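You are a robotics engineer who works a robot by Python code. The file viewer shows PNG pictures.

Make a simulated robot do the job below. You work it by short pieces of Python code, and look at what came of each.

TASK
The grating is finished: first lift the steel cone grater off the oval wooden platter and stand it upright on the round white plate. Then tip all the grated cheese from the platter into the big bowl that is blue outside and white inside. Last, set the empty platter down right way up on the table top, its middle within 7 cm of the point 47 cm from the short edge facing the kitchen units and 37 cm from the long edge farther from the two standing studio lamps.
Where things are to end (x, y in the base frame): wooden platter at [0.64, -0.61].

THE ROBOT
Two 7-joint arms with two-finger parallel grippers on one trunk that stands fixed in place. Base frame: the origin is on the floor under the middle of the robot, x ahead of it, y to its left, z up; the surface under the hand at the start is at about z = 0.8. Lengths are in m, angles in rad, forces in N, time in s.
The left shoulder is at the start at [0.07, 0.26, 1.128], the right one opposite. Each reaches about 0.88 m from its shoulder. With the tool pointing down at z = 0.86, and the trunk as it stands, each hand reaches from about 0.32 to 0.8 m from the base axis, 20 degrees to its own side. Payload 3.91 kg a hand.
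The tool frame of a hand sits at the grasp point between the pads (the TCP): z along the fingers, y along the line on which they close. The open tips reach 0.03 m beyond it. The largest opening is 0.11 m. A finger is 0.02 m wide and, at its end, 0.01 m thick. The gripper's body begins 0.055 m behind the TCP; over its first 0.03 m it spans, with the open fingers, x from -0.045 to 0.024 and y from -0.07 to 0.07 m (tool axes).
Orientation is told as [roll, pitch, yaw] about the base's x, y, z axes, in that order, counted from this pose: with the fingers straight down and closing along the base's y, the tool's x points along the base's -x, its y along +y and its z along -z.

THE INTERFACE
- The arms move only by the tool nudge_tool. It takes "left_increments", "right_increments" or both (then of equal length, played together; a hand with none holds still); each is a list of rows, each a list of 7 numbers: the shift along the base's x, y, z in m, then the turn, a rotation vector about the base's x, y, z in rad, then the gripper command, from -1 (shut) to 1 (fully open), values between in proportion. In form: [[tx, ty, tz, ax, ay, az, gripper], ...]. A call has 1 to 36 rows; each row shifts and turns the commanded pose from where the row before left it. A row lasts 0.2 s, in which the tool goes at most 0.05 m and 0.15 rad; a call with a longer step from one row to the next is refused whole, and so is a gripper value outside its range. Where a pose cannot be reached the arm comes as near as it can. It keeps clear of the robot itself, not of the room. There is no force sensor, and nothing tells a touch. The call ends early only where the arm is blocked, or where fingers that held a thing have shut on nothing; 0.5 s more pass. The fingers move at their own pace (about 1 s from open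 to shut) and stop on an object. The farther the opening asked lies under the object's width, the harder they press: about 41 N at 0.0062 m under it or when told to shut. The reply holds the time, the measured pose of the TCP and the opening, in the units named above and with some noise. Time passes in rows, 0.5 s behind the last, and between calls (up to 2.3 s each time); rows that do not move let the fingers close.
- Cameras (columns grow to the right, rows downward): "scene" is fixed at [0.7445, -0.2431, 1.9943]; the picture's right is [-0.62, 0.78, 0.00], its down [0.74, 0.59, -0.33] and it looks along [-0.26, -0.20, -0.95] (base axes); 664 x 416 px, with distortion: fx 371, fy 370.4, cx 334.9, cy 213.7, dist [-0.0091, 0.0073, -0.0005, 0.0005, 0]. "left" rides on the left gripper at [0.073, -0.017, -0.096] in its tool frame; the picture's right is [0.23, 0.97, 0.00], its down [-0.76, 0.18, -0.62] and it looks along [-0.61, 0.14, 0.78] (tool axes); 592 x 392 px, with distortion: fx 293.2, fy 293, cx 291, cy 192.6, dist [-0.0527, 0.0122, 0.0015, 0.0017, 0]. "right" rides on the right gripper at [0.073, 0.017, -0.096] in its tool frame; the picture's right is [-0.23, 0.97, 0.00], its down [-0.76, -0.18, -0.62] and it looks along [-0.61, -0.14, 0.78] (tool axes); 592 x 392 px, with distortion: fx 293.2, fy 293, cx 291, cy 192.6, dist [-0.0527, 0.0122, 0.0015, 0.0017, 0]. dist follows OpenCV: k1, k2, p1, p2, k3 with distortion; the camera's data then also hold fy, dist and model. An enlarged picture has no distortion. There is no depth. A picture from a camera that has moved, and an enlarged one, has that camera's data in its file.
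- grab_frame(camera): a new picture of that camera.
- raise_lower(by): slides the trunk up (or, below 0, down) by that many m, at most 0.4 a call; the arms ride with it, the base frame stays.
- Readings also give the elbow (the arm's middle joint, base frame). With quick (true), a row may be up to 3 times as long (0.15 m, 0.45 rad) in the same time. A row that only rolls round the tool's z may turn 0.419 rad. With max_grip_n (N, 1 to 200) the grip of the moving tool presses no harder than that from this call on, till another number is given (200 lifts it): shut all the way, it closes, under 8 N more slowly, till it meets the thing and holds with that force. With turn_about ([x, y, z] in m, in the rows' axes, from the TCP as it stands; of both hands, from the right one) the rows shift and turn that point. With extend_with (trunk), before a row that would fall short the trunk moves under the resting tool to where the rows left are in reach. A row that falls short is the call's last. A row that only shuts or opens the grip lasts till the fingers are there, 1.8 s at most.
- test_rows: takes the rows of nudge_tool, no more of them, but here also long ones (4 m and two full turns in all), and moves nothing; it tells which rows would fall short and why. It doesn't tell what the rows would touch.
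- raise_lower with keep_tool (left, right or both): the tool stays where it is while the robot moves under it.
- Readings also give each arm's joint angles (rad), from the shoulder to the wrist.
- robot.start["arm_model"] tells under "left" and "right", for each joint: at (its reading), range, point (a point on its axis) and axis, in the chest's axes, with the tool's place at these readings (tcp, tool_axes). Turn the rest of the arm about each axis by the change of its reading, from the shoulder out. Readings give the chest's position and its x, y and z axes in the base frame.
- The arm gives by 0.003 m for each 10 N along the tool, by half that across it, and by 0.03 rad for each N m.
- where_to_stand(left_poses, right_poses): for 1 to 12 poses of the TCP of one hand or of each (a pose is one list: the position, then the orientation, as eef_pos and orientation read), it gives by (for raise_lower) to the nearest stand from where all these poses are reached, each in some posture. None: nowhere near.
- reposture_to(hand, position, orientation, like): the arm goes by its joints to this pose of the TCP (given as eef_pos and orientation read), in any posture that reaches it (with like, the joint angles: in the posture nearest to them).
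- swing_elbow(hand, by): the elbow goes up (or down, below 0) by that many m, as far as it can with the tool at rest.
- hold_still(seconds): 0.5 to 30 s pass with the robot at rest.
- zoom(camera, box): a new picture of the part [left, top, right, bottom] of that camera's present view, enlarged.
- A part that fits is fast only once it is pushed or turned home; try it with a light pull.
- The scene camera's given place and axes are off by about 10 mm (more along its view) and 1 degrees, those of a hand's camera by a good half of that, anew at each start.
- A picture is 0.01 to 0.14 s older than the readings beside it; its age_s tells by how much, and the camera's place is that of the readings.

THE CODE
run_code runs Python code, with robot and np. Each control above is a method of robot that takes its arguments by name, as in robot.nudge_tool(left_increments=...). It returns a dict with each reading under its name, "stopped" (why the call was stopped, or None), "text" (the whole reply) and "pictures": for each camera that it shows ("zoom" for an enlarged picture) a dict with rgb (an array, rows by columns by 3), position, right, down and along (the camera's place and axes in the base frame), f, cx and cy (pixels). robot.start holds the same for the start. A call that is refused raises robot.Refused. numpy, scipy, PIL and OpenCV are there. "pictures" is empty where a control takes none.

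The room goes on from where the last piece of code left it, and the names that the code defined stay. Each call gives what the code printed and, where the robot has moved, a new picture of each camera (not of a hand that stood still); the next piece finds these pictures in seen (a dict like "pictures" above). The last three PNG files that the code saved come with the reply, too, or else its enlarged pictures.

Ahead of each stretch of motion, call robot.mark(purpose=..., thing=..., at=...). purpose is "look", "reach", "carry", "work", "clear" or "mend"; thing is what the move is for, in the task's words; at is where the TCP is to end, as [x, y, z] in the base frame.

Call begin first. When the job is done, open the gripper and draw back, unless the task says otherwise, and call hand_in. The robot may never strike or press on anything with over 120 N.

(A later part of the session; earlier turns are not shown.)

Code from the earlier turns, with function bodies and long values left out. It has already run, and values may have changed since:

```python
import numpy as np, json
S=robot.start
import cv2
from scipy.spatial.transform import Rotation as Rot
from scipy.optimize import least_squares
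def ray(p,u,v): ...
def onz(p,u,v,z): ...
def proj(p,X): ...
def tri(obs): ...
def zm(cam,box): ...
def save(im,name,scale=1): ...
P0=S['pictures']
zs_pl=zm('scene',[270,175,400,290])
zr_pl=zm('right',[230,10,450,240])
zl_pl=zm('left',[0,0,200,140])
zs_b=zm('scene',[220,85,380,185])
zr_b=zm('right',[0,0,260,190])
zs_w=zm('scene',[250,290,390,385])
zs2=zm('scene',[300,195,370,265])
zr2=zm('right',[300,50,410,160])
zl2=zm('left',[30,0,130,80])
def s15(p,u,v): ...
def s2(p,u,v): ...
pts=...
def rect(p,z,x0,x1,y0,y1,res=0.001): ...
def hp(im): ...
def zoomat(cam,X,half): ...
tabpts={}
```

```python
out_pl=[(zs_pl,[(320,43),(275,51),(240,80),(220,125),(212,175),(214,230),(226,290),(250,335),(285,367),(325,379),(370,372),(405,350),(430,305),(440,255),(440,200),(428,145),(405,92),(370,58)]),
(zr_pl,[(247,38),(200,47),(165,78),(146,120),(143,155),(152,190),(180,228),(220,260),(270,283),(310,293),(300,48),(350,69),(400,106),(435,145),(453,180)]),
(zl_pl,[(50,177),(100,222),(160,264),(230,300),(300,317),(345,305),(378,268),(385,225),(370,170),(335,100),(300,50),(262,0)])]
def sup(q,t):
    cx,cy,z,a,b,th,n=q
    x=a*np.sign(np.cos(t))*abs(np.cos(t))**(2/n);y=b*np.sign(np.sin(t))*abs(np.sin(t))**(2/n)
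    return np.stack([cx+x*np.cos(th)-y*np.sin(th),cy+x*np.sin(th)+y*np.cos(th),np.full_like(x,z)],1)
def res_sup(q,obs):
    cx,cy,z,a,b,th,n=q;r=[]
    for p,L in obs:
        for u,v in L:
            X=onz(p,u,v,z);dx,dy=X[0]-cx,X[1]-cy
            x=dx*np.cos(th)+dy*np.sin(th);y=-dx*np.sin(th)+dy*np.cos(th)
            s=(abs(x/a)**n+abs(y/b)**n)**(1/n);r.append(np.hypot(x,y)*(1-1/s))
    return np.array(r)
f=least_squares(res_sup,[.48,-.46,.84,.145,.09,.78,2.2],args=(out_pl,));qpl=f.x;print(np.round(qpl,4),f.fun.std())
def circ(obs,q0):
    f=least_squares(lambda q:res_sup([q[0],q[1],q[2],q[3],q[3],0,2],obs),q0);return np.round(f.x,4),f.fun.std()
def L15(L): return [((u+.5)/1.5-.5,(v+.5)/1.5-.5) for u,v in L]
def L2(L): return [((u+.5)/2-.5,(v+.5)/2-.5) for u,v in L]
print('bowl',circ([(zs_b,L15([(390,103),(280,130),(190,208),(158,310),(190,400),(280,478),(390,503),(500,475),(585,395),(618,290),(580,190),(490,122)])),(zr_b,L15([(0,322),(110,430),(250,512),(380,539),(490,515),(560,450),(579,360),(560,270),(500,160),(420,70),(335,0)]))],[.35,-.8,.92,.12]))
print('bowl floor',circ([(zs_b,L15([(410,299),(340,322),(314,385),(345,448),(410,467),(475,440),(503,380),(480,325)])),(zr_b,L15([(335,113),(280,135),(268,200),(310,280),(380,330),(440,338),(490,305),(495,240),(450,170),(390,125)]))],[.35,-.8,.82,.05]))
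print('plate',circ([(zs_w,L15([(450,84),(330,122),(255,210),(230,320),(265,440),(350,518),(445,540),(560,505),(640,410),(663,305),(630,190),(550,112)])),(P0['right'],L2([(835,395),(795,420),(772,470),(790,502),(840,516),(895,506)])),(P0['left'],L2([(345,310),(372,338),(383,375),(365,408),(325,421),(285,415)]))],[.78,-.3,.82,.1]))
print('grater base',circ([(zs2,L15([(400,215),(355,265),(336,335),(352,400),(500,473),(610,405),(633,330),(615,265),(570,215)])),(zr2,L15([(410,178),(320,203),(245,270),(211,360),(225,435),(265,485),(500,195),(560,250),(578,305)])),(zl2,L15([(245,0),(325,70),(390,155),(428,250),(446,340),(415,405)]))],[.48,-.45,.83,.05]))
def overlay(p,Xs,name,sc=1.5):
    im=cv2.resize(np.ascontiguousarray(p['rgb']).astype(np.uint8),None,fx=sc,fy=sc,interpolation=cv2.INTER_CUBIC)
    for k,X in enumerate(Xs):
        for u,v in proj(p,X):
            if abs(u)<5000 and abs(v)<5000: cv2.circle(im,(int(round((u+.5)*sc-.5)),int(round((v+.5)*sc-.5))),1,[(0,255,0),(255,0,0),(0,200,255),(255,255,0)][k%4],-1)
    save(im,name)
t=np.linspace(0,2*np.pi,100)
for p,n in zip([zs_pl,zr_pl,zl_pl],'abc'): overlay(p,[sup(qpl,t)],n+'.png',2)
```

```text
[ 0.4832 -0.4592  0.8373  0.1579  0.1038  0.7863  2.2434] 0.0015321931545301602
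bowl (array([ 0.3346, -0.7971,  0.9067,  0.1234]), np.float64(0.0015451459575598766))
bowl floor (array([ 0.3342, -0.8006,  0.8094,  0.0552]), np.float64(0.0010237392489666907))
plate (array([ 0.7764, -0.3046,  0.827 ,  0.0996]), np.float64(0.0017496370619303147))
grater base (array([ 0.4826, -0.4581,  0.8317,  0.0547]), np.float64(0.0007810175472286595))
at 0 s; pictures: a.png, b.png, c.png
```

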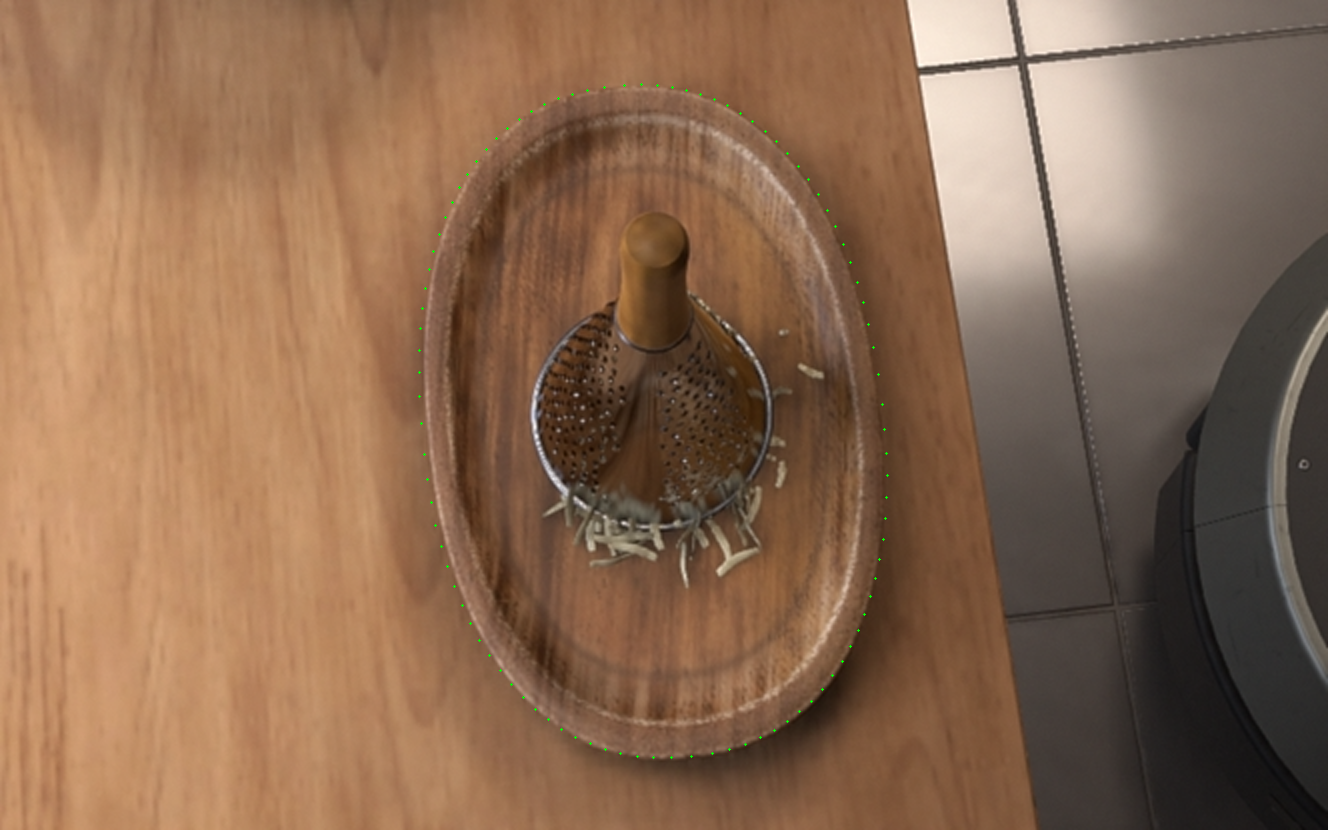

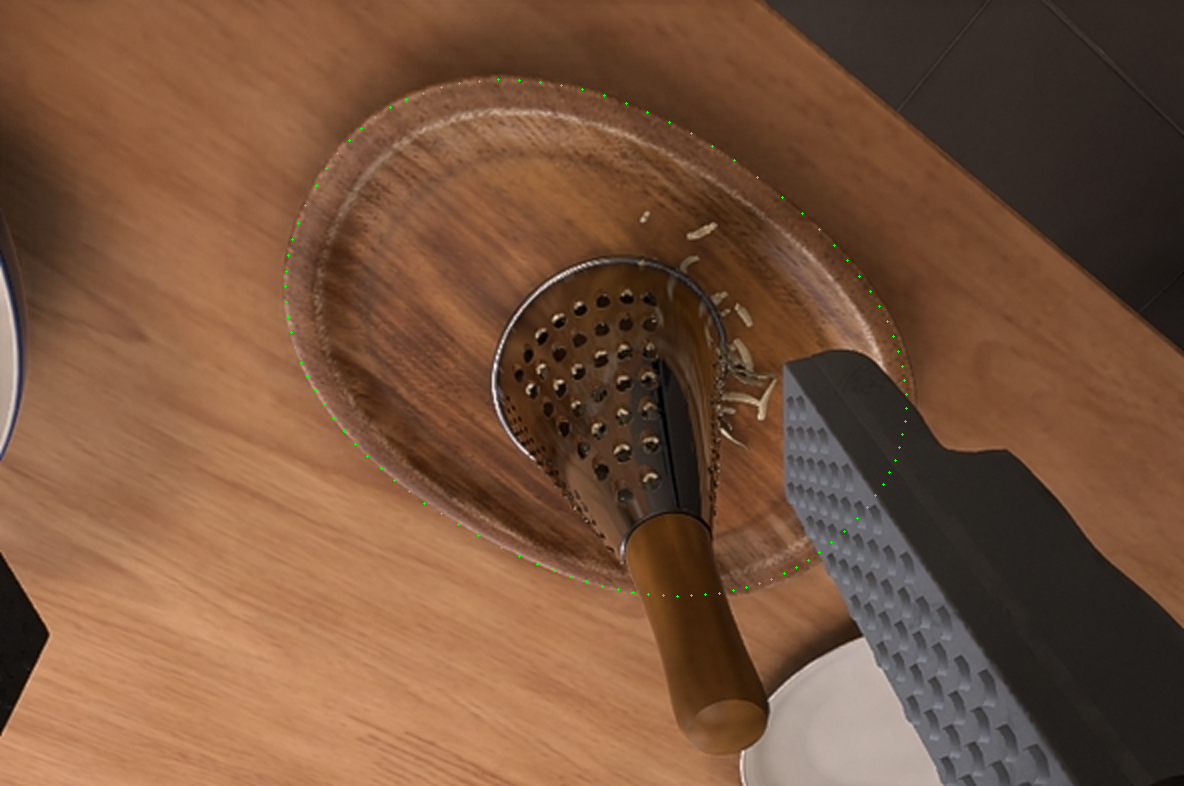

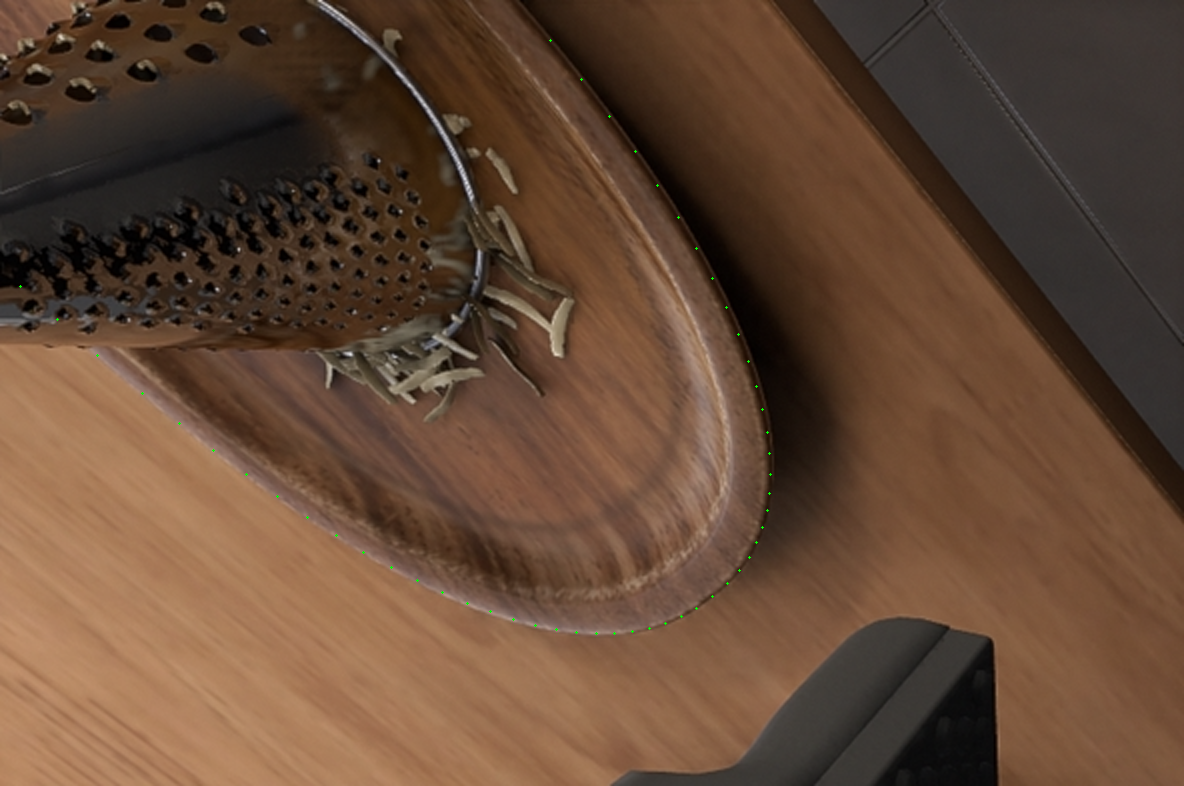

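```python
AM=S['arm_model']['right']
def fk(q,chest=np.array([0,-0.0015,1.1289]),AM=AM):
    R=np.eye(3);t=np.zeros(3);Ps=[];Ax=[]
    for i in range(7):
        p=np.array(AM['point'][i]);a=np.array(AM['axis'][i]);a/=np.linalg.norm(a)
        Ps.append(R@p+t+chest);Ax.append(R@a)
        Ri=Rot.from_rotvec(a*(q[i]-AM['at'][i])).as_matrix()
        t=R@(p-Ri@p)+t;R=R@Ri
    return R@np.array(AM['tcp'])+t+chest,R@np.array(AM['tool_axes']).T,np.array(Ps),np.array(Ax)
R0=np.diag([-1.,1,-1])
def o2R(o): return Rot.from_euler('xyz',o).as_matrix()@R0
def R2o(R): return Rot.from_matrix(R@R0.T).as_euler('xyz')
lo,hi=np.array(AM['range']).T
def ik(p,R,q0,chest=np.array([0,-0.0015,1.1289]),w=0.01):
    def r(q):
        P,RR,_,_=fk(q,chest)
        m=np.maximum(0,0.35-np.minimum(q-lo,hi-q))
        return np.r_[(P-p)*5,Rot.from_matrix(RR@R.T).as_rotvec(),w*(q-q0),0.03*m]
    f=least_squares(r,np.clip(q0,lo+1e-3,hi-1e-3),bounds=(lo,hi));return f.x,np.linalg.norm(f.fun[:6])
Z=np.array([0,0,1.])
def rz(a): return Rot.from_rotvec(Z*a).as_matrix()
def rv(ax,a): return Rot.from_rotvec(np.array(ax)*a).as_matrix()
u0=np.array([1,-1,0])/2**.5; l0=np.array([1,1,0])/2**.5
Cp=np.array([0.4832,-0.4592,0.835])
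def graspR(p,s):
    z=u0*np.cos(p)-Z*np.sin(p);x=s*l0;return np.stack([x,np.cross(z,x),z],1)
def interp(A,B,n):
    d=Rot.from_matrix(B[1]@A[1].T).as_rotvec()
    return [(A[0]+(B[0]-A[0])*k/n,Rot.from_rotvec(d*k/n).as_matrix()@A[1]) for k in range(1,n+1)]
np.set_printoptions(precision=3,suppress=True,linewidth=160)
q=np.array(S['right_joint angles'])
print(fk(q)[:2])
for s,yg in [(-1,0.4),(1,-1.2)]:
  for yawp in [0,-0.6]:
    print('side',s,'yawp',yawp)
    Rg=graspR(np.radians(42),s);Pg=Cp-0.097*u0
    W=[(np.array(S['right_eef_pos']),R0),(np.array([.484,-.457,1.035]),rz(yg/2)@R0),(np.array([.776,-.305,1.02]),rz(yg)@R0),(np.array([.45,-.3,1.05]),graspR(1.2,s)),(Pg,Rg),(Pg+Z*.12,Rg)]
    for tl in [10,45,80,110]:
        Rw=rz(yawp)@rv(u0,np.radians(tl));lip=Cp-l0*.158
        W.append((np.array([.335,-.797,.93])+Rw@(Pg-lip),Rw@Rg))
    qq=q.copy()
    for A,B in zip(W,W[1:]):
        for p_,R_ in interp(A,B,5): qq,e=ik(p_,R_,qq)
        print(B[0],qq,round(e,3),'margin',np.minimum(qq-lo,hi-qq).min().round(2),'elbow',fk(qq)[2][3])
```

```text
(array([ 0.346, -0.515,  1.172]), array([[-1.   , -0.001, -0.001],
       [-0.001,  1.   ,  0.   ],
       [ 0.001,  0.   , -1.   ]]))
side -1 yawp 0
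[ 0.484 -0.457  1.035] [-0.58   2.37   0.484  1.771 -1.167  0.577  2.115] 0.0 margin 0.2 elbow [ 0.247 -0.515  1.349]
[ 0.776 -0.305  1.02 ] [-1.152  2.566  1.121  1.172 -1.064  0.329  1.864] 0.552 margin 0.0 elbow [ 0.379 -0.444  1.252]
[ 0.45 -0.3   1.05] [-0.722  2.566  1.05   2.288 -1.388  0.256  2.324] 0.001 margin 0.0 elbow [ 0.301 -0.445  1.368]
[ 0.415 -0.391  0.835] [-1.152  2.566  0.49   2.461 -1.273 -0.818  2.599] 0.24 margin 0.0 elbow [ 0.378 -0.455  1.236]
[ 0.415 -0.391  0.955] [-0.903  2.566  0.701  2.513 -1.466 -0.395  2.607] 0.2 margin 0.0 elbow [ 0.342 -0.451  1.314]
[ 0.376 -0.618  0.957] [ 0.038  2.189 -0.742  2.324 -0.272 -0.7    1.253] 0.0 margin 0.19 elbow [ 0.085 -0.582  1.332]
[ 0.345 -0.649  1.042] [ 0.75   2.28  -1.306  2.211  0.079 -0.158  1.215] 0.0 margin 0.29 elbow [-0.077 -0.568  1.298]
[ 0.286 -0.709  1.086] [ 1.167  2.331 -1.691  1.957  0.398  0.315  1.512] 0.0 margin 0.23 elbow [-0.151 -0.557  1.219]
[ 0.228 -0.767  1.078] [ 1.41   2.257 -2.079  1.655  0.931  0.499  2.024] 0.0 margin 0.31 elbow [-0.148 -0.571  1.149]
side -1 yawp -0.6
[ 0.484 -0.457  1.035] [-0.58   2.37   0.484  1.771 -1.167  0.577  2.115] 0.0 margin 0.2 elbow [ 0.247 -0.515  1.349]
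[ 0.776 -0.305  1.02 ] [-1.152  2.566  1.121  1.172 -1.064  0.329  1.864] 0.552 margin 0.0 elbow [ 0.379 -0.444  1.252]
[ 0.45 -0.3   1.05] [-0.722  2.566  1.05   2.288 -1.388  0.256  2.324] 0.001 margin 0.0 elbow [ 0.301 -0.445  1.368]
[ 0.415 -0.391  0.835] [-1.152  2.566  0.49   2.461 -1.273 -0.818  2.599] 0.24 margin 0.0 elbow [ 0.378 -0.455  1.236]
[ 0.415 -0.391  0.955] [-0.903  2.566  0.701  2.513 -1.466 -0.395  2.607] 0.2 margin 0.0 elbow [ 0.342 -0.451  1.314]
[ 0.47  -0.673  0.957] [-0.689  2.236  0.158  1.855 -1.129 -0.485  2.191] 0.0 margin 0.33 elbow [ 0.244 -0.556  1.293]
[ 0.427 -0.681  1.042] [ 0.215  1.992 -0.405  2.146 -0.878 -0.783  2.143] 0.0 margin 0.37 elbow [ 0.067 -0.612  1.276]
[ 0.344 -0.697  1.086] [ 1.02   2.165 -1.496  2.299  0.35  -0.795  1.522] 0.0 margin 0.21 elbow [-0.088 -0.592  1.228]
[ 0.264 -0.712  1.078] [ 1.479  2.231 -2.166  2.273  1.045 -0.446  1.291] 0.0 margin 0.24 elbow [-0.143 -0.576  1.131]
side 1 yawp 0
[ 0.484 -0.457  1.035] [-0.601  2.347  0.537  1.764 -1.218  0.561  2.901] 0.0 margin 0.1 elbow [ 0.248 -0.52   1.342]
[ 0.776 -0.305  1.02 ] [-1.152  2.566  1.19   1.031 -1.216  0.389  3.002] 0.667 margin 0.0 elbow [ 0.379 -0.443  1.254]
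[ 0.45 -0.3   1.05] [-0.85   2.566  0.229  1.093 -1.466  1.551  3.002] 1.502 margin 0.0 elbow [ 0.331 -0.462  1.318]
[ 0.415 -0.391  0.835] [ 0.05   0.627 -0.229  2.455 -0.321 -1.975  3.002] 0.005 margin 0.0 elbow [ 0.116 -0.478  0.821]
[ 0.415 -0.391  0.955] [ 0.714 -0.401  1.054  2.513 -1.431 -2.007  2.302] 0.236 margin 0.0 elbow [ 0.317 -0.139  0.868]
[ 0.376 -0.618  0.957] [ 0.888  0.066  1.389  2.325 -0.487 -2.     1.237] 0.0 margin 0.01 elbow [ 0.365 -0.317  0.896]
[ 0.345 -0.649  1.042] [ 2.098  0.459  2.317  2.397 -1.466 -2.007  1.082] 0.302 margin 0.0 elbow [ 0.365 -0.45   1.276]
[ 0.286 -0.709  1.086] [ 2.436  0.678  2.288  2.314 -1.466 -2.007  1.4  ] 0.581 margin 0.0 elbow [ 0.267 -0.517  1.329]
[ 0.228 -0.767  1.078] [ 1.675  0.683  1.793  1.863  0.001 -2.007  1.644] 0.586 margin 0.0 elbow [ 0.344 -0.524  1.151]
side 1 yawp -0.6
[ 0.484 -0.457  1.035] [-0.601  2.347  0.537  1.764 -1.218  0.561  2.901] 0.0 margin 0.1 elbow [ 0.248 -0.52   1.342]
[ 0.776 -0.305  1.02 ] [-1.152  2.566  1.19   1.031 -1.216  0.389  3.002] 0.667 margin 0.0 elbow [ 0.379 -0.443  1.254]
[ 0.45 -0.3   1.05] [-0.85   2.566  0.229  1.093 -1.466  1.551  3.002] 1.502 margin 0.0 elbow [ 0.331 -0.462  1.318]
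[ 0.415 -0.391  0.835] [ 0.05   0.627 -0.229  2.455 -0.321 -1.975  3.002] 0.005 margin 0.0 elbow [ 0.116 -0.478  0.821]
[ 0.415 -0.391  0.955] [ 0.714 -0.401  1.054  2.513 -1.431 -2.007  2.302] 0.236 margin 0.0 elbow [ 0.317 -0.139  0.868]
[ 0.47  -0.673  0.957] [ 0.328  0.748  0.315  1.913 -0.1   -1.878  2.686] 0.0 margin 0.13 elbow [ 0.185 -0.526  0.882]
[ 0.427 -0.681  1.042] [ 0.49   0.462  0.757  2.159  0.121 -1.743  2.33 ] 0.0 margin 0.26 elbow [ 0.245 -0.449  0.849]
[ 0.344 -0.697  1.086] [ 1.031  0.289  1.245  2.298  0.599 -1.872  1.503] 0.0 margin 0.14 elbow [ 0.379 -0.398  0.956]
[ 0.264 -0.712  1.078] [ 1.883  0.488  1.895  2.301  0.079 -2.007  1.253] 0.15 margin 0.0 elbow [ 0.378 -0.465  1.218]
at 0 s; pictures: none, as the robot has not moved
```

```python
def rowsfrom(W,g=1):
    return [[*(B[0]-A[0]),*Rot.from_matrix(B[1]@A[1].T).as_rotvec(),g] for A,B in zip(W,W[1:])]
def tolist(r): return [[float(x) for x in a] for a in r]
cur=(np.array(S['right_eef_pos']),o2R(S['right_orientation']))
Rg=graspR(np.radians(42),-1);Pg=Cp-0.097*u0
W=[cur,(np.array([.484,-.457,1.13]),R0),(np.array([.484,-.457,1.035]),R0),(np.array([.484,-.457,1.1]),R0),(np.array([.776,-.305,1.1]),rz(.4)@R0),(np.array([.776,-.305,1.02]),rz(.4)@R0),(np.array([.776,-.305,1.12]),rz(.4)@R0),(np.array([.45,-.3,1.05]),graspR(1.2,-1)),(Pg,Rg),(Pg+Z*.12,Rg)]
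r=robot.test_rows(right_increments=tolist(rowsfrom(W)));print(r['text']);print(r.keys())
r=robot.where_to_stand(right_poses=[[*map(float,p),*map(float,R2o(R))] for p,R in W]);print(r['text'])
def sols(p,R,dz=0,n=25):
    out=[];rng=np.random.default_rng(0);ch=np.array([0,-0.0015,1.1289+dz])
    for i in range(n):
        q,e=ik(p,R,rng.uniform(lo,hi),ch,w=0.002)
        if e<0.003: out.append((np.minimum(q-lo,hi-q).min(),q,fk(q,ch)[2][3]))
    out.sort(key=lambda a:a[2][2]);return out
for dz in [0,0.15]:
  for nm,k in [('grater',2),('plate',5),('platter',8)]:
    o=sols(*W[k],dz,20);print(dz,nm,len(o))
    for m,q_,e in o[::max(1,len(o)//4)]+o[-1:]: print('   ',round(m,2),q_,e)
```

```text
right hand would fall short: row 4, 5, 6, 7, 8, 9 (row 4: joint 2, 5 at its end (1 is at the shoulder); short by 0.241 m and 0.279 rad; the last pose is in reach with the trunk moved by -0.2 m; with extend_with the robot looks for a place from which the rows are in reach)
dict_keys(['stopped', 'text', 'right hand would fall short', 'pictures'])
by: None
0 grater 6
    0.09 [ 2.459  0.862 -2.422  1.741 -1.374  0.505  2.261] [ 0.253 -0.535  1.318]
    0.2 [-0.586  2.363  0.501  1.769 -1.184  0.572  2.31 ] [ 0.247 -0.517  1.347]
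    0.2 [-0.585  2.364  0.497  1.77  -1.18   0.573  2.311] [ 0.247 -0.516  1.348]
    0.2 [-0.583  2.366  0.492  1.77  -1.175  0.574  2.313] [ 0.247 -0.516  1.348]
    0.08 [ 2.45  -0.015  2.335  1.824  0.653  0.691  2.924] [ 0.328 -0.278  1.407]
    0.08 [ 2.452 -0.014  2.338  1.824  0.649  0.692  2.923] [ 0.328 -0.279  1.407]
    0.08 [ 2.452 -0.014  2.338  1.824  0.649  0.692  2.923] [ 0.328 -0.279  1.407]
0 plate 0
0 platter 6
    0.04 [ 0.101 -0.048  0.478  2.476 -1.129 -1.894 -0.317] [ 0.135 -0.258  0.755]
    0.04 [ 0.104 -0.055  0.485  2.476 -1.137 -1.893 -0.318] [ 0.136 -0.255  0.755]
    0.04 [ 0.104 -0.055  0.486  2.476 -1.138 -1.893 -0.319] [ 0.136 -0.255  0.755]
    0.05 [ 1.215  1.047 -2.055  2.46   0.638 -1.954  0.127] [ 0.264 -0.575  1.041]
    0.05 [ 1.328  1.014 -2.219  2.462  0.715 -1.947  0.146] [ 0.28  -0.57   1.058]
    0.05 [ 1.335  1.011 -2.229  2.462  0.72  -1.947  0.147] [ 0.281 -0.569  1.059]
    0.05 [ 1.335  1.011 -2.229  2.462  0.72  -1.947  0.147] [ 0.281 -0.569  1.059]
0.15 grater 6
    0.24 [ 2.071  0.976 -2.29   1.796 -1.225  0.201  2.326] [ 0.283 -0.562  1.372]
    0.26 [-0.895  2.294  0.484  1.827 -0.945  0.285  2.402] [ 0.291 -0.535  1.421]
    0.26 [-0.892  2.297  0.477  1.828 -0.939  0.286  2.404] [ 0.291 -0.535  1.422]
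    0.26 [-0.887  2.303  0.463  1.829 -0.926  0.289  2.407] [ 0.292 -0.533  1.424]
    0.07 [ 2.097 -0.007  2.318  1.846  0.739  0.33   2.936] [ 0.408 -0.282  1.451]
    0.07 [ 2.099 -0.005  2.322  1.847  0.734  0.331  2.935] [ 0.408 -0.282  1.451]
    0.07 [ 2.099 -0.005  2.322  1.847  0.734  0.331  2.935] [ 0.408 -0.282  1.451]
0.15 plate 0
0.15 platter 9
    0.28 [-0.112 -0.12  -0.029  2.063  1.173 -0.847 -2.12 ] [ 0.059 -0.215  0.902]
    0.28 [-0.112 -0.125 -0.022  2.063  1.166 -0.845 -2.122] [ 0.059 -0.214  0.903]
    0.31 [ 0.259  0.852 -0.847  2.082 -0.782 -1.701  0.892] [ 0.158 -0.531  1.027]
    0.33 [ 0.752  0.968 -1.721  2.096  0.122 -1.678  0.561] [ 0.23  -0.556  1.101]
    0.32 [ 0.916  0.933 -2.004  2.093  0.407 -1.683  0.455] [ 0.259 -0.549  1.118]
    0.32 [ 0.916  0.933 -2.004  2.093  0.407 -1.683  0.455] [ 0.259 -0.549  1.118]
at 0 s; pictures: scene
```

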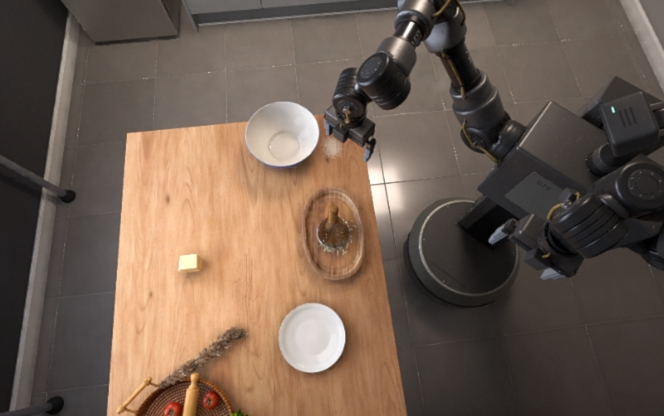

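```python
_pt=np.array(AM['point']);_ax=np.array(AM['axis']);_ax/=np.linalg.norm(_ax,axis=1)[:,None];_at=np.array(AM['at'])
_K=np.array([[[0,-a[2],a[1]],[a[2],0,-a[0]],[-a[1],a[0],0]] for a in _ax]);_K2=_K@_K
_tcp=np.array(AM['tcp']);_TA=np.array(AM['tool_axes']).T
def fkb(Q,dz=0):
    N=len(Q);R=np.tile(np.eye(3),(N,1,1));t=np.tile(np.array([0,-0.0015,1.1289+dz]),(N,1));Ps=[];Ax=[]
    for i in range(7):
        Ps.append(R@_pt[i]+t);Ax.append(R@_ax[i]);d=(Q[:,i]-_at[i])[:,None,None]
        Ri=np.eye(3)+np.sin(d)*_K[i]+(1-np.cos(d))*_K2[i]
        t=t+np.einsum('nij,nj->ni',R,_pt[i]-Ri@_pt[i]);R=R@Ri
    return R@_tcp+t,R@_TA,np.stack(Ps,1),np.stack(Ax,1)
def ikb(p,R,Q,dz=0,it=40):
    Q=Q.copy()
    for k in range(it):
        P,RR,Ps,Ax=fkb(Q,dz)
        e=np.c_[(p-P)*3,Rot.from_matrix(R@RR.transpose(0,2,1)).as_rotvec()]
        J=np.concatenate([np.cross(Ax,P[:,None]-Ps)*3,Ax],2).transpose(0,2,1)
        dq=np.einsum('nji,nj->ni',J,np.linalg.solve(J@J.transpose(0,2,1)+1e-3*np.eye(6),e[...,None])[...,0])
        dq*=np.minimum(1,0.6/(abs(dq).max(1)+1e-9))[:,None]
        Q=np.clip(Q+dq,lo,hi)
    return Q,np.linalg.norm(e,axis=1)
rng=np.random.default_rng(1);hi2=hi.copy();hi2[1]=1.5
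SE=rng.uniform(lo,hi2,(120,7))
def best(p,R,dz):
    Q,e=ikb(p,R,SE,dz);ok=(e<2e-3)&(Q[:,1]<1.5);Q=Q[ok]
    if not len(Q): return -1,None,None
    E=fkb(Q,dz)[2][:,3];ok=(E[:,1]<-0.3)
    Q=Q[ok];E=E[ok]
    if not len(Q): return -1,None,None
    m=np.minimum(Q-lo,hi-Q).min(1);i=m.argmax();return m[i],Q[i],E[i]
def sideR(psi,p,up):
    z=np.array([np.cos(psi)*np.cos(p),np.sin(psi)*np.cos(p),-np.sin(p)]);y=np.array([-np.sin(psi),np.cos(psi),0])*(-1 if up else 1)
    return np.stack([np.cross(y,z),y,z],1)
import time;t0=time.time()
G=np.array([.4838,-.4572,1.025]);PL=np.array([.7764,-.3046,1.005])
for dz in [0.1,0.2,0.28]:
  for p in [20,40,55]:
    for up in [1]:
        for nm,X,psi in [('G',G,-0.3),('G',G,0.2),('P',PL,0),('P',PL,0.3)]:
            m,q_,E=best(X,sideR(psi,np.radians(p),up),dz);print(dz,p,up,nm,psi,round(m,2),q_,E)
print(time.time()-t0)
```

```text
0.1 20 1 G -0.3 0.12 [-0.165  0.914  0.086  2.397 -0.156 -1.165 -2.032] [ 0.063 -0.563  0.998]
0.1 20 1 G 0.2 0.28 [-0.049  0.665  0.671  2.231 -1.181 -0.43  -1.888] [ 0.08  -0.51   0.942]
0.1 20 1 P 0 1.04 [ 0.956  0.659 -0.989  1.472 -0.148 -0.769 -1.919] [ 0.337 -0.473  1.061]
0.1 20 1 P 0.3 1.12 [ 1.031  0.746 -1.067  1.394 -0.283 -0.362 -1.882] [ 0.332 -0.498  1.09 ]
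0.1 40 1 G -0.3 0.15 [ 0.258  0.307  0.228  2.364  0.58  -1.85   2.753] [ 0.191 -0.383  0.89 ]
0.1 40 1 G 0.2 0.29 [ 0.002  1.256  0.222  2.228 -1.082 -0.412 -1.367] [ 0.1   -0.623  1.119]
0.1 40 1 P 0 0.79 [ 1.577  0.625 -1.761  1.325 -0.672 -0.481 -1.033] [ 0.395 -0.458  1.225]
0.1 40 1 P 0.3 0.87 [ 1.503  0.697 -1.634  1.274 -0.596 -0.223 -1.404] [ 0.379 -0.48   1.206]
0.1 55 1 G -0.3 0.26 [ 2.136  1.202 -2.201  2.257 -1.199 -0.497 -0.306] [ 0.215 -0.605  1.299]
0.1 55 1 G 0.2 0.36 [ 1.528  1.437 -1.447  2.157 -1.101 -0.253 -1.113] [ 0.151 -0.632  1.229]
0.1 55 1 P 0 0.6 [ 1.713  0.472 -1.945  1.084 -0.863 -0.114 -0.918] [ 0.418 -0.408  1.267]
0.1 55 1 P 0.3 0.64 [ 1.696  0.525 -1.924  1.053 -0.776  0.064 -1.246] [ 0.411 -0.426  1.261]
0.2 20 1 G -0.3 0.32 [ 0.361  1.184 -1.278  2.194  1.134 -0.92  -2.451] [ 0.138 -0.601  1.173]
0.2 20 1 G 0.2 0.47 [-0.186  0.501  0.584  2.045 -0.909 -0.365 -2.317] [ 0.036 -0.458  1.006]
0.2 20 1 P 0 1.04 [ 1.045  0.64  -1.478  1.281  0.149 -0.625 -1.733] [ 0.35  -0.462  1.17 ]
0.2 20 1 P 0.3 1.1 [ 1.042  0.694 -1.429  1.207  0.041 -0.22  -1.81 ] [ 0.34  -0.48   1.176]
0.2 40 1 G -0.3 0.29 [ 0.098  0.985 -0.074  2.22  -1.115 -1.088 -1.126] [ 0.121 -0.575  1.122]
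0.2 40 1 G 0.2 0.41 [-0.162  1.058  0.169  2.099 -0.845 -0.499 -1.747] [ 0.071 -0.594  1.145]
0.2 40 1 P 0 0.97 [ 1.283  0.599 -1.563  1.201 -0.492 -0.547 -1.306] [ 0.386 -0.449  1.236]
0.2 40 1 P 0.3 1.01 [ 1.261  0.646 -1.52   1.14  -0.452 -0.235 -1.591] [ 0.376 -0.464  1.233]
0.2 55 1 G -0.3 0.36 [ 1.409  1.259 -1.676  2.153 -1.08  -0.734 -0.531] [ 0.213 -0.612  1.302]
0.2 55 1 G 0.2 0.45 [ 0.661  1.377 -0.838  2.066 -0.887 -0.414 -1.345] [ 0.145 -0.628  1.266]
0.2 55 1 P 0 0.72 [ 1.486  0.456 -1.835  0.973 -0.751 -0.211 -1.057] [ 0.421 -0.401  1.291]
0.2 55 1 P 0.3 0.77 [ 1.458  0.5   -1.779  0.928 -0.698 -0.022 -1.406] [ 0.414 -0.416  1.284]
0.28 20 1 G -0.3 0.53 [-0.089  0.926 -0.691  1.984  0.815 -0.699 -2.461] [ 0.072 -0.552  1.165]
0.28 20 1 G 0.2 0.66 [ 0.542  1.301 -1.604  1.849  0.717 -0.237 -1.988] [ 0.136 -0.618  1.296]
0.28 20 1 P 0 0.92 [ 0.943  0.522 -1.519  1.023  0.285 -0.472 -1.749] [ 0.349 -0.423  1.209]
0.28 20 1 P 0.3 0.91 [ 0.885  0.558 -1.304  0.945  0.104 -0.054 -1.949] [ 0.336 -0.436  1.202]
0.28 40 1 G -0.3 0.46 [-0.089  0.259  0.43   2.058 -0.619 -1.099 -2.44 ] [ 0.066 -0.371  1.046]
0.28 40 1 G 0.2 0.57 [-0.203  0.899  0.093  1.941 -0.666 -0.48  -2.058] [ 0.053 -0.559  1.174]
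0.28 40 1 P 0 0.92 [ 1.126  0.522 -1.532  1.017 -0.309 -0.484 -1.458] [ 0.38  -0.423  1.262]
0.28 40 1 P 0.3 0.91 [ 1.164  0.555 -1.621  0.945 -0.271 -0.135 -1.619] [ 0.38  -0.434  1.274]
0.28 55 1 G -0.3 0.5 [ 0.52   1.162 -0.816  2.006 -0.962 -0.881 -0.93 ] [ 0.173 -0.6    1.271]
0.28 55 1 G 0.2 0.59 [ 0.15   1.142 -0.335  1.922 -0.877 -0.511 -1.646] [ 0.124 -0.601  1.249]
0.28 55 1 P 0 0.75 [ 1.327  0.385 -1.818  0.785 -0.615 -0.187 -1.161] [ 0.419 -0.376  1.314]
0.28 55 1 P 0.3 0.7 [ 1.331  0.411 -1.865  0.736 -0.534  0.057 -1.425] [ 0.416 -0.385  1.315]
1.2266621589660645
at 0 s; pictures: none, as the robot has not moved
```

```python
for dz in [0.12,0.2,0.28]:
 for s in [-1,1]:
    Rg=graspR(np.radians(40),s);Pg=Cp-0.097*u0
    print('dz',dz,'s',s)
    L=[('pre',Pg-Rg[:,2]*.07,Rg),('grasp',Pg,Rg),('lift',Pg+Z*.11,Rg),('set',Pg+np.array([.157,-.151,0]),Rg)]
    for yawp in [0,-0.5]:
      for tl in [10,60,105]:
        Rw=rz(yawp)@rv(u0,np.radians(tl));lip=Cp-l0*.158
        L.append(('y%.1f t%d'%(yawp,tl),np.array([.335,-.797,.925])+Rw@(Pg-lip),Rw@Rg))
    for nm,p_,R_ in L:
        m,q_,E=best(p_,R_,dz);print('  ',nm,round(m,2),q_,E)
```

```text
dz 0.12 s -1
   pre 0.04 [-0.075  0.463 -0.204  2.386 -1.023 -1.969  0.485] [ 0.074 -0.425  0.906]
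   grasp 0.26 [ 0.7    0.995 -1.578  2.174 -0.014 -1.751  0.591] [ 0.219 -0.562  1.071]
   lift 0.07 [-0.001  0.443 -0.021  2.44  -0.687 -1.933 -0.04 ] [ 0.101 -0.423  0.907]
   set 0.89 [ 0.847  1.026 -1.312  1.58  -0.547 -1.114  0.753] [ 0.241 -0.569  1.108]
   y0.0 t10 0.33 [-0.422  0.804  0.735  2.181 -1.13  -1.     0.451] [-0.01  -0.548  1.014]
   y0.0 t60 0.47 [-0.642  0.673  1.318  2.037 -0.998 -0.109  0.746] [-0.09  -0.521  1.023]
   y0.0 t105 0.54 [-0.612  0.575  1.43   1.577 -0.843  0.556  0.981] [-0.1   -0.493  1.   ]
   y-0.5 t10 0.45 [-0.008  0.777  0.171  1.894  0.133 -1.554 -0.365] [ 0.098 -0.531  0.983]
   y-0.5 t60 0.34 [-0.076  0.531  1.117  2.168 -1.12  -0.936  0.761] [ 0.06  -0.477  0.937]
   y-0.5 t105 0.45 [-0.078  0.239  1.582  2.06  -0.96  -0.199  0.841] [ 0.041 -0.381  0.89 ]
dz 0.12 s 1
   pre 0.06 [-0.1    0.261  0.022  2.391 -1.3   -1.952 -2.678] [ 0.064 -0.36   0.882]
   grasp 0.26 [ 0.679  0.994 -1.545  2.173 -0.038 -1.751 -2.545] [ 0.216 -0.562  1.069]
   lift 0.05 [ 0.875  1.076 -1.613  2.435  0.345 -1.954 -2.95 ] [ 0.228 -0.58   1.115]
   set 0.86 [ 0.197  0.499 -0.162  1.586  0.471 -1.147  2.093] [ 0.166 -0.438  0.927]
   y0.0 t10 0.33 [ 0.309  0.092  0.851  2.183  1.074 -1.621  0.463] [ 0.203 -0.319  0.898]
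   y0.0 t60 0.39 [-0.764  0.699  1.279  2.046 -0.853 -0.087 -2.368] [-0.111 -0.528  1.048]
   y0.0 t105 0.53 [-0.617  0.575  1.426  1.579 -0.835  0.558 -2.157] [-0.101 -0.493  1.001]
   y-0.5 t10 0.45 [ 0.012  0.817  0.034  1.881  0.526 -1.558  2.512] [ 0.104 -0.538  0.991]
   y-0.5 t60 0.34 [-0.232  0.609  1.033  2.174 -0.93  -0.916 -2.336] [ 0.017 -0.5    0.958]
   y-0.5 t105 0.45 [-0.142  0.241  1.525  2.065 -0.87  -0.186 -2.284] [ 0.02  -0.382  0.892]
dz 0.2 s -1
   pre 0.15 [ 0.813  0.862 -1.894  2.154  0.001 -1.852  0.819] [ 0.258 -0.53   1.137]
   grasp 0.38 [ 0.845  0.868 -1.957  1.937  0.099 -1.623  0.763] [ 0.261 -0.532  1.143]
   lift 0.21 [ 0.541  1.011 -1.3    2.252 -0.073 -1.801  0.484] [ 0.194 -0.566  1.139]
   set 1.02 [ 0.234  0.621 -0.452  1.36   0.31  -0.988 -0.573] [ 0.17  -0.471  1.029]
   y0.0 t10 0.5 [-0.009  0.135  1.096  2.012 -0.965 -1.082 -0.686] [ 0.081 -0.34   0.958]
   y0.0 t60 0.41 [-0.739  0.616  1.071  1.93  -0.682 -0.04   0.556] [-0.117 -0.503  1.103]
   y0.0 t105 0.56 [-0.551  0.547  1.324  1.379 -0.902  0.657  0.741] [-0.085 -0.484  1.063]
   y-0.5 t10 0.69 [ 0.019  0.654 -0.01   1.709  0.772 -1.32  -0.874] [ 0.107 -0.491  1.029]
   y-0.5 t60 0.47 [ 0.131  0.193  1.289  2.038 -0.984 -0.868  0.125] [ 0.126 -0.363  0.968]
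   y-0.5 t105 0.6 [-0.46   0.225  1.117  1.91  -0.304  0.057  0.791] [-0.079 -0.373  0.998]
dz 0.2 s 1
   pre 0.15 [ 0.659  0.881 -1.647  2.153 -0.206 -1.854 -2.278] [ 0.23  -0.534  1.118]
   grasp 0.38 [ 0.779  0.88  -1.811  1.936 -0.139 -1.623 -2.245] [ 0.25  -0.534  1.136]
   lift 0.21 [ 0.605  1.018 -1.394  2.252 -0.015 -1.801 -2.664] [ 0.202 -0.567  1.147]
   set 0.82 [ 0.192  0.422 -0.16   1.349  0.429 -0.908  2.151] [ 0.166 -0.412  0.994]
   y0.0 t10 0.5 [-0.037  0.153  1.064  2.014 -0.942 -1.073  2.481] [ 0.071 -0.346  0.959]
   y0.0 t60 0.37 [-0.629  0.571  1.137  1.921 -0.836 -0.069 -2.629] [-0.098 -0.49   1.076]
   y0.0 t105 0.59 [-0.564  0.548  1.309  1.385 -0.873  0.666 -2.384] [-0.088 -0.484  1.065]
   y-0.5 t10 0.68 [ 0.015  0.664 -0.016  1.71   0.75  -1.325  2.3  ] [ 0.105 -0.494  1.031]
   y-0.5 t60 0.45 [-0.663  0.779  0.599  2.066  0.022 -0.756 -2.547] [-0.068 -0.54   1.111]
   y-0.5 t105 0.6 [-0.546  0.271  1.017  1.914 -0.155  0.065 -2.302] [-0.102 -0.388  1.015]
dz 0.28 s -1
   pre 0.3 [ 0.799  0.742 -2.033  1.896 -0.    -1.709  0.974] [ 0.273 -0.497  1.191]
   grasp 0.54 [ 0.655  0.705 -2.023  1.597  0.879 -1.451  0.171] [ 0.245 -0.486  1.158]
   lift 0.34 [ 0.795  0.926 -1.802  2.031 -0.011 -1.671  0.748] [ 0.245 -0.546  1.228]
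   set 1.01 [ 0.601  0.741 -1.326  1.043  0.062 -0.86   0.337] [ 0.246 -0.495  1.166]
   y0.0 t10 0.69 [ 0.633  1.387 -1.833  1.821  0.536 -0.885  0.474] [ 0.122 -0.628  1.325]
   y0.0 t60 0.5 [-0.428  0.426  1.14   1.723 -0.967 -0.06   0.196] [-0.057 -0.444  1.101]
   y0.0 t105 0.59 [-0.567  0.584  1.078  1.143 -0.745  0.872  0.629] [-0.079 -0.493  1.148]
   y-0.5 t10 0.89 [ 0.675  1.17  -1.31   1.516 -0.567 -1.12   1.297] [ 0.186 -0.598  1.277]
   y-0.5 t60 0.63 [-0.184  0.228  0.934  1.887 -0.411 -0.603  0.021] [ 0.022 -0.371  1.049]
   y-0.5 t105 0.63 [-0.482  0.226  0.949  1.693 -0.14   0.274  0.72 ] [-0.082 -0.371  1.079]
dz 0.28 s 1
   pre 0.3 [ 0.774  0.75  -1.977  1.895 -0.089 -1.709 -2.122] [ 0.268 -0.498  1.188]
   grasp 0.55 [ 0.842  0.649 -1.973  1.606 -0.811 -1.458 -1.437] [ 0.3   -0.467  1.188]
   lift 0.34 [ 0.743  0.93  -1.708  2.03  -0.119 -1.672 -2.346] [ 0.236 -0.546  1.221]
   set 0.75 [ 0.252  0.344 -0.162  1.013  0.394 -0.633  2.211] [ 0.189 -0.385  1.07 ]
   y0.0 t10 0.64 [-0.268  0.239  0.707  1.83  -0.354 -0.82   2.325] [-0.004 -0.371  1.053]
   y0.0 t60 0.32 [-0.809  0.655  0.773  1.775 -0.338  0.082 -2.687] [-0.122 -0.509  1.195]
   y0.0 t105 0.54 [-0.611  0.589  1.007  1.177 -0.587  0.899 -2.405] [-0.089 -0.494  1.154]
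   y-0.5 t10 0.89 [ 0.671  1.17  -1.304  1.515 -0.566 -1.121 -1.848] [ 0.185 -0.598  1.277]
   y-0.5 t60 0.52 [-0.631  1.365 -0.402  1.854  0.923 -0.747 -2.246] [ 0.04  -0.629  1.32 ]
   y-0.5 t105 0.55 [-0.6    0.326  0.753  1.694  0.138  0.273 -2.295] [-0.11  -0.403  1.106]
at 0 s; pictures: none, as the robot has not moved
```

```python
Xr=Cp-0.085*u0
A_s=zoomat('scene',Xr,35);A_r=zoomat('right',Xr,40);A_l=zoomat('left',Xr+l0*.05,45)
save(A_s,'a.png',1.5);save(A_r,'b.png',1.5)
W_s=zoomat('scene',[.776,-.305,.81],40);W_r=zoomat('right',[.776,-.305,.81],42);W_l=zoomat('left',[.776,-.305,.81],42)
save(np.hstack([W_r['rgb'],W_l['rgb']]),'c.png')
def samp(p,X,g):
    uv=proj(p,X.reshape(-1,3)).astype(np.float32)
    return cv2.remap(g,uv[:,0].reshape(X.shape[:2]),uv[:,1].reshape(X.shape[:2]),cv2.INTER_LINEAR)
def hpi(p,s1,s2):
    g=np.log(cv2.cvtColor(p['rgb'].astype(np.uint8),cv2.COLOR_RGB2GRAY).astype(np.float32)+5);return cv2.GaussianBlur(g,(0,0),s1)-cv2.GaussianBlur(g,(0,0),s2)
gs=hpi(A_s,0.8,4);gr=hpi(A_r,1.3,6.5)
for r0 in np.arange(0.064,0.104,0.003):
    rr,ll=np.meshgrid(r0+np.linspace(-.002,.002,9),np.linspace(-.055,-.0,110),indexing='ij')
    off=0.1038*(1-(1-abs(ll/.158)**2.24)**(1/2.24));res=[]
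    for z in np.arange(0.81,0.86,0.001):
        X=Cp*[1,1,0]-(rr-off)[...,None]*u0+ll[...,None]*l0+Z*z
        a=samp(A_s,X,gs);b=samp(A_r,X,gr);a-=a.mean(1,keepdims=True);b-=b.mean(1,keepdims=True)
        res.append((np.sum(a*b)/np.sqrt(np.sum(a*a)*np.sum(b*b)),z))
    print(round(r0,3),np.array(max(res)))
```

```text
0.064 [0.418 0.83 ]
0.067 [0.656 0.83 ]
0.07 [0.579 0.836]
0.073 [0.768 0.836]
0.076 [0.674 0.836]
0.079 [0.301 0.836]
0.082 [0.52  0.817]
0.085 [0.318 0.82 ]
0.088 [0.275 0.821]
0.091 [0.542 0.825]
0.094 [0.321 0.827]
0.097 [0.259 0.821]
0.1 [0.293 0.821]
0.103 [0.257 0.82 ]
at 0 s; pictures: a.png, b.png, c.png
```

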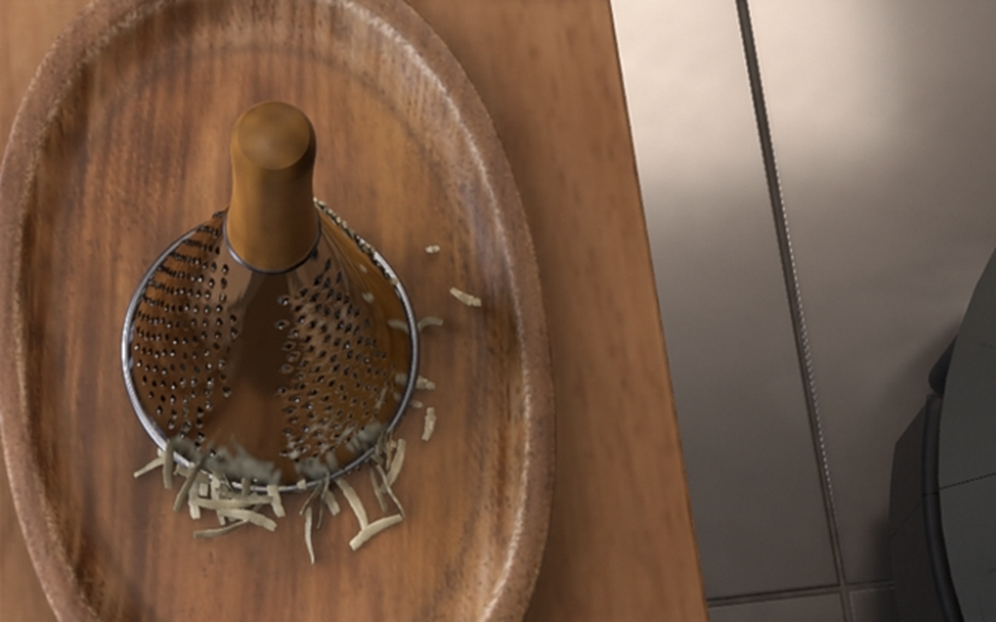

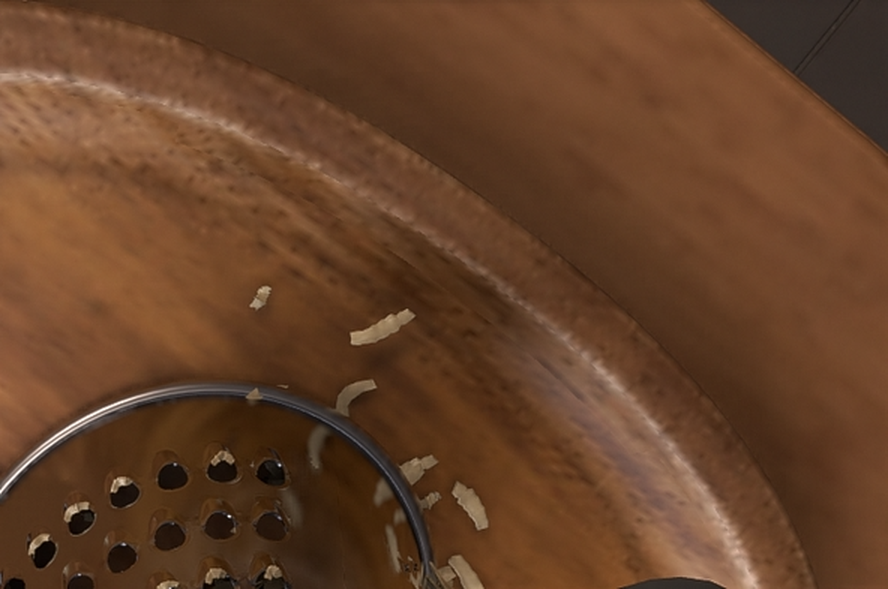

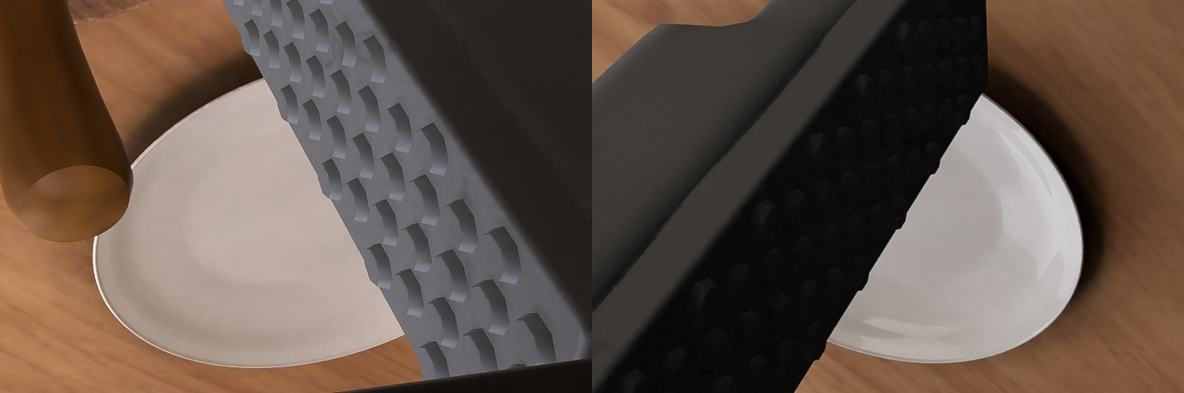

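```python
in_pl=[(zs_pl,L2([(640,118),(560,127),(510,165),(470,230),(452,320),(452,430),(470,550),(510,650),(570,706),(650,722),(740,706),(810,650),(850,570),(862,470),(850,350),(815,230),(760,160),(700,125)])),
(zr_pl,L2([(510,110),(430,122),(360,178),(325,250),(320,310),(345,385),(420,467),(520,540),(600,123),(700,175),(780,238),(850,305),(880,355)])),
(zl_pl,L2([(500,45),(580,150),(660,260),(715,370),(730,460),(705,540),(640,585),(560,597),(450,565),(330,495),(220,415)]))]
dk=[(zs_pl,L2([(640,166),(570,180),(520,220),(560,655),(650,677),(740,655),(800,590),(780,230),(720,180)])),(zr_pl,L2([(530,152),(450,170),(390,225),(365,290),(620,170),(700,212)])),(zl_pl,L2([(400,480),(470,515),(550,528),(620,505),(670,440),(680,380),(660,310)]))]
for n,o in [('inner',in_pl),('dark',dk)]:
    f=least_squares(res_sup,[.48,-.46,.84,.145,.09,.78,2.2],args=(o,));print(n,np.round(f.x,4).tolist(),f.fun.std())
print('plate floor',circ([(W_r,[(185,235),(200,195),(240,168),(290,155),(200,268),(260,284),(330,275)]),(zs_w,L15([(445,185),(370,220),(335,300),(360,385),(445,430),(530,390),(568,310),(540,225)])),(W_l,[(413,205),(398,165),(398,245),(358,262)])],[.78,-.3,.81,.05]))
# bundle adjustment
def which(p):
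    for k,c in enumerate(['scene','right','left']):
        if np.linalg.norm(np.array(p['position'])-P0[c]['position'])<.02: return k
def corr(p,c):
    B=np.stack([p['right'],p['down'],p['along']],1);B2=B@Rot.from_rotvec(c[3:]).as_matrix();q=dict(p)
    q['position']=np.array(p['position'])+B@c[:3];q['right'],q['down'],q['along']=B2.T;return q
allp=dict(pts);allp.update({k:v for k,v in tabpts.items() if k!='t2'})
allp['f1']=[s2(P0['left'],636,68),s2(P0['right'],928,3),s2(P0['scene'],829,693)]
allp['f2']=[s2(P0['left'],722,236),s2(P0['right'],1068,140)]
keys=list(allp);X0=np.array([tri(allp[k])[0] for k in keys])
sig=np.array([[.007,.007,.012,.012,.012,.012],[.004,.004,.006,.007,.007,.007],[.004,.004,.006,.007,.007,.007]])
def rb(x):
    C=x[:18].reshape(3,6);zt=x[18];X=x[19:].reshape(-1,3);r=list((C/sig).ravel())
    for k,Xk in zip(keys,X):
        for p,u,v in allp[k]:
            o,d=ray(corr(p,C[which(p)]),u,v);w=Xk-o;r+=list(np.cross(d,w/np.linalg.norm(w))/(0.002 if p['f']<400 or k=='top' else 0.0007))
        if k[0]=='f': r.append(Xk[2]/.002)
        if k=='corner' or (k[0]=='t' and k!='top'): r.append((Xk[2]-zt)/.0003)
    return np.array(r)
f=least_squares(rb,np.r_[np.zeros(18),.8,X0.ravel()]);CC=f.x[:18].reshape(3,6);print(CC*1000,f.x[18],f.cost)
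sd=np.sqrt(np.diag(np.linalg.inv(f.jac.T@f.jac)))
for k,Xk,s_ in zip(keys,f.x[19:].reshape(-1,3),sd[19:].reshape(-1,3)): print(k,np.round(Xk,4).tolist(),s_)
print('handle dia', 85/1.5/zs2['f']*np.linalg.norm(np.array([.484,-.457,1.055])-zs2['position']))
```

```text
inner [0.4829, -0.4584, 0.8376, 0.1426, 0.0911, 0.7677, 2.3926] 0.0016940697705991464
dark [0.4826, -0.4602, 0.8246, 0.1203, 0.0788, 0.7485, 2.3932] 0.0015895233665923153
plate floor (array([ 0.774, -0.303,  0.82 ,  0.052]), np.float64(0.005574493802806892))
[[-4.227 -5.636 -8.004 -1.839  4.769 -2.561]
 [ 2.988 -0.545  2.041  4.66  -6.994 -3.876]
 [-0.748 -0.819 -0.335  2.95   3.119 -1.445]] 0.8018199171300382 5.2764766109512955
A [0.4122, -0.435, 0.8314] [0.004 0.003 0.005]
B [0.4214, -0.4132, 0.8384] [0.004 0.003 0.005]
C [0.4656, -0.3952, 0.8308] [0.004 0.003 0.004]
D [0.5196, -0.3886, 0.8308] [0.004 0.003 0.004]
E [0.5, -0.3812, 0.8316] [0.004 0.003 0.004]
F [0.5341, -0.3954, 0.832] [0.004 0.003 0.004]
top [0.4808, -0.4577, 1.067] [0.004 0.003 0.004]
corner [0.6534, -1.2961, 0.8018] [0.006 0.009 0.005]
t0 [0.7589, -0.5818, 0.8019] [0.005 0.004 0.005]
t1 [0.5268, -0.7031, 0.8018] [0.004 0.004 0.005]
t3 [0.7184, -0.753, 0.8018] [0.005 0.005 0.005]
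t5 [0.7178, -0.0972, 0.8018] [0.005 0.004 0.005]
t6 [0.5151, -0.2688, 0.8018] [0.004 0.003 0.005]
f1 [0.5077, 0.0942, -0.0] [0.007 0.006 0.002]
f2 [0.8263, 0.4136, 0.0] [0.008 0.007 0.002]
handle dia 0.02575737758216472
at 0 s; pictures: none, as the robot has not moved
```

```python
G=np.array([.4825,-.4577,1.028]);PL=np.array([.7755,-.305,1.01])
robot.mark(purpose='reach',thing='steel cone grater',at=G.tolist())
st=robot.raise_lower(by=0.25,keep_tool='both');print(st['text'])
def pose(st,h='right'): return (np.array(st[h+'_eef_pos']),o2R(st[h+'_orientation']))
cur=pose(st)
Rgr=sideR(0.25,np.radians(55),0)
Rg=graspR(np.radians(40),-1);Pg=Cp-0.097*u0
W=[cur,(G-Rgr[:,2]*.085,Rgr),(G,Rgr),(G+Z*.08,Rgr),(PL+Z*.07,Rgr),(PL,Rgr),(PL-Rgr[:,2]*.1,Rgr),(Pg-Rg[:,2]*.09,Rg),(Pg,Rg),(Pg+Z*.12,Rg)]
r=robot.test_rows(right_increments=tolist(rowsfrom(W)));print(r['text'])
```

```text
time_s: 4.2
left_eef_pos: [0.3831, -0.052, 1.2792]
left_orientation: [0.0, 0.003, 0.002]
left_grip_width: 0.11
left_joint angles: [2.454, -0.164, -2.021, 1.887, -0.707, 0.649, -2.571]
left_elbow: [0.3143, 0.1728, 1.6532]
right_eef_pos: [0.3474, -0.5145, 1.1708]
right_orientation: [0.0, 0.002, 0.0]
right_grip_width: 0.1101
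right_joint angles: [-0.279, 1.984, 0.091, 2.168, -1.173, 0.211, 2.288]
right_elbow: [0.1435, -0.6057, 1.5191]
trunk travel left (down, up): [-0.888, 0.052]
chest position: [0.0002, -0.0011, 1.3781]
chest axes: [[1.0, 0.0, -0.0001], [0.0, 1.0, 0.0003], [0.0001, -0.0003, 1.0]]
right hand would fall short: row 7, 8, 9 (row 7: joint 5, 7 at its end (1 is at the shoulder); short by 0.094 m and 0.244 rad; another posture of the arm reaches the last pose; with extend_with the robot looks for a place from which the rows are in reach)
at 4 s; pictures: scene
```

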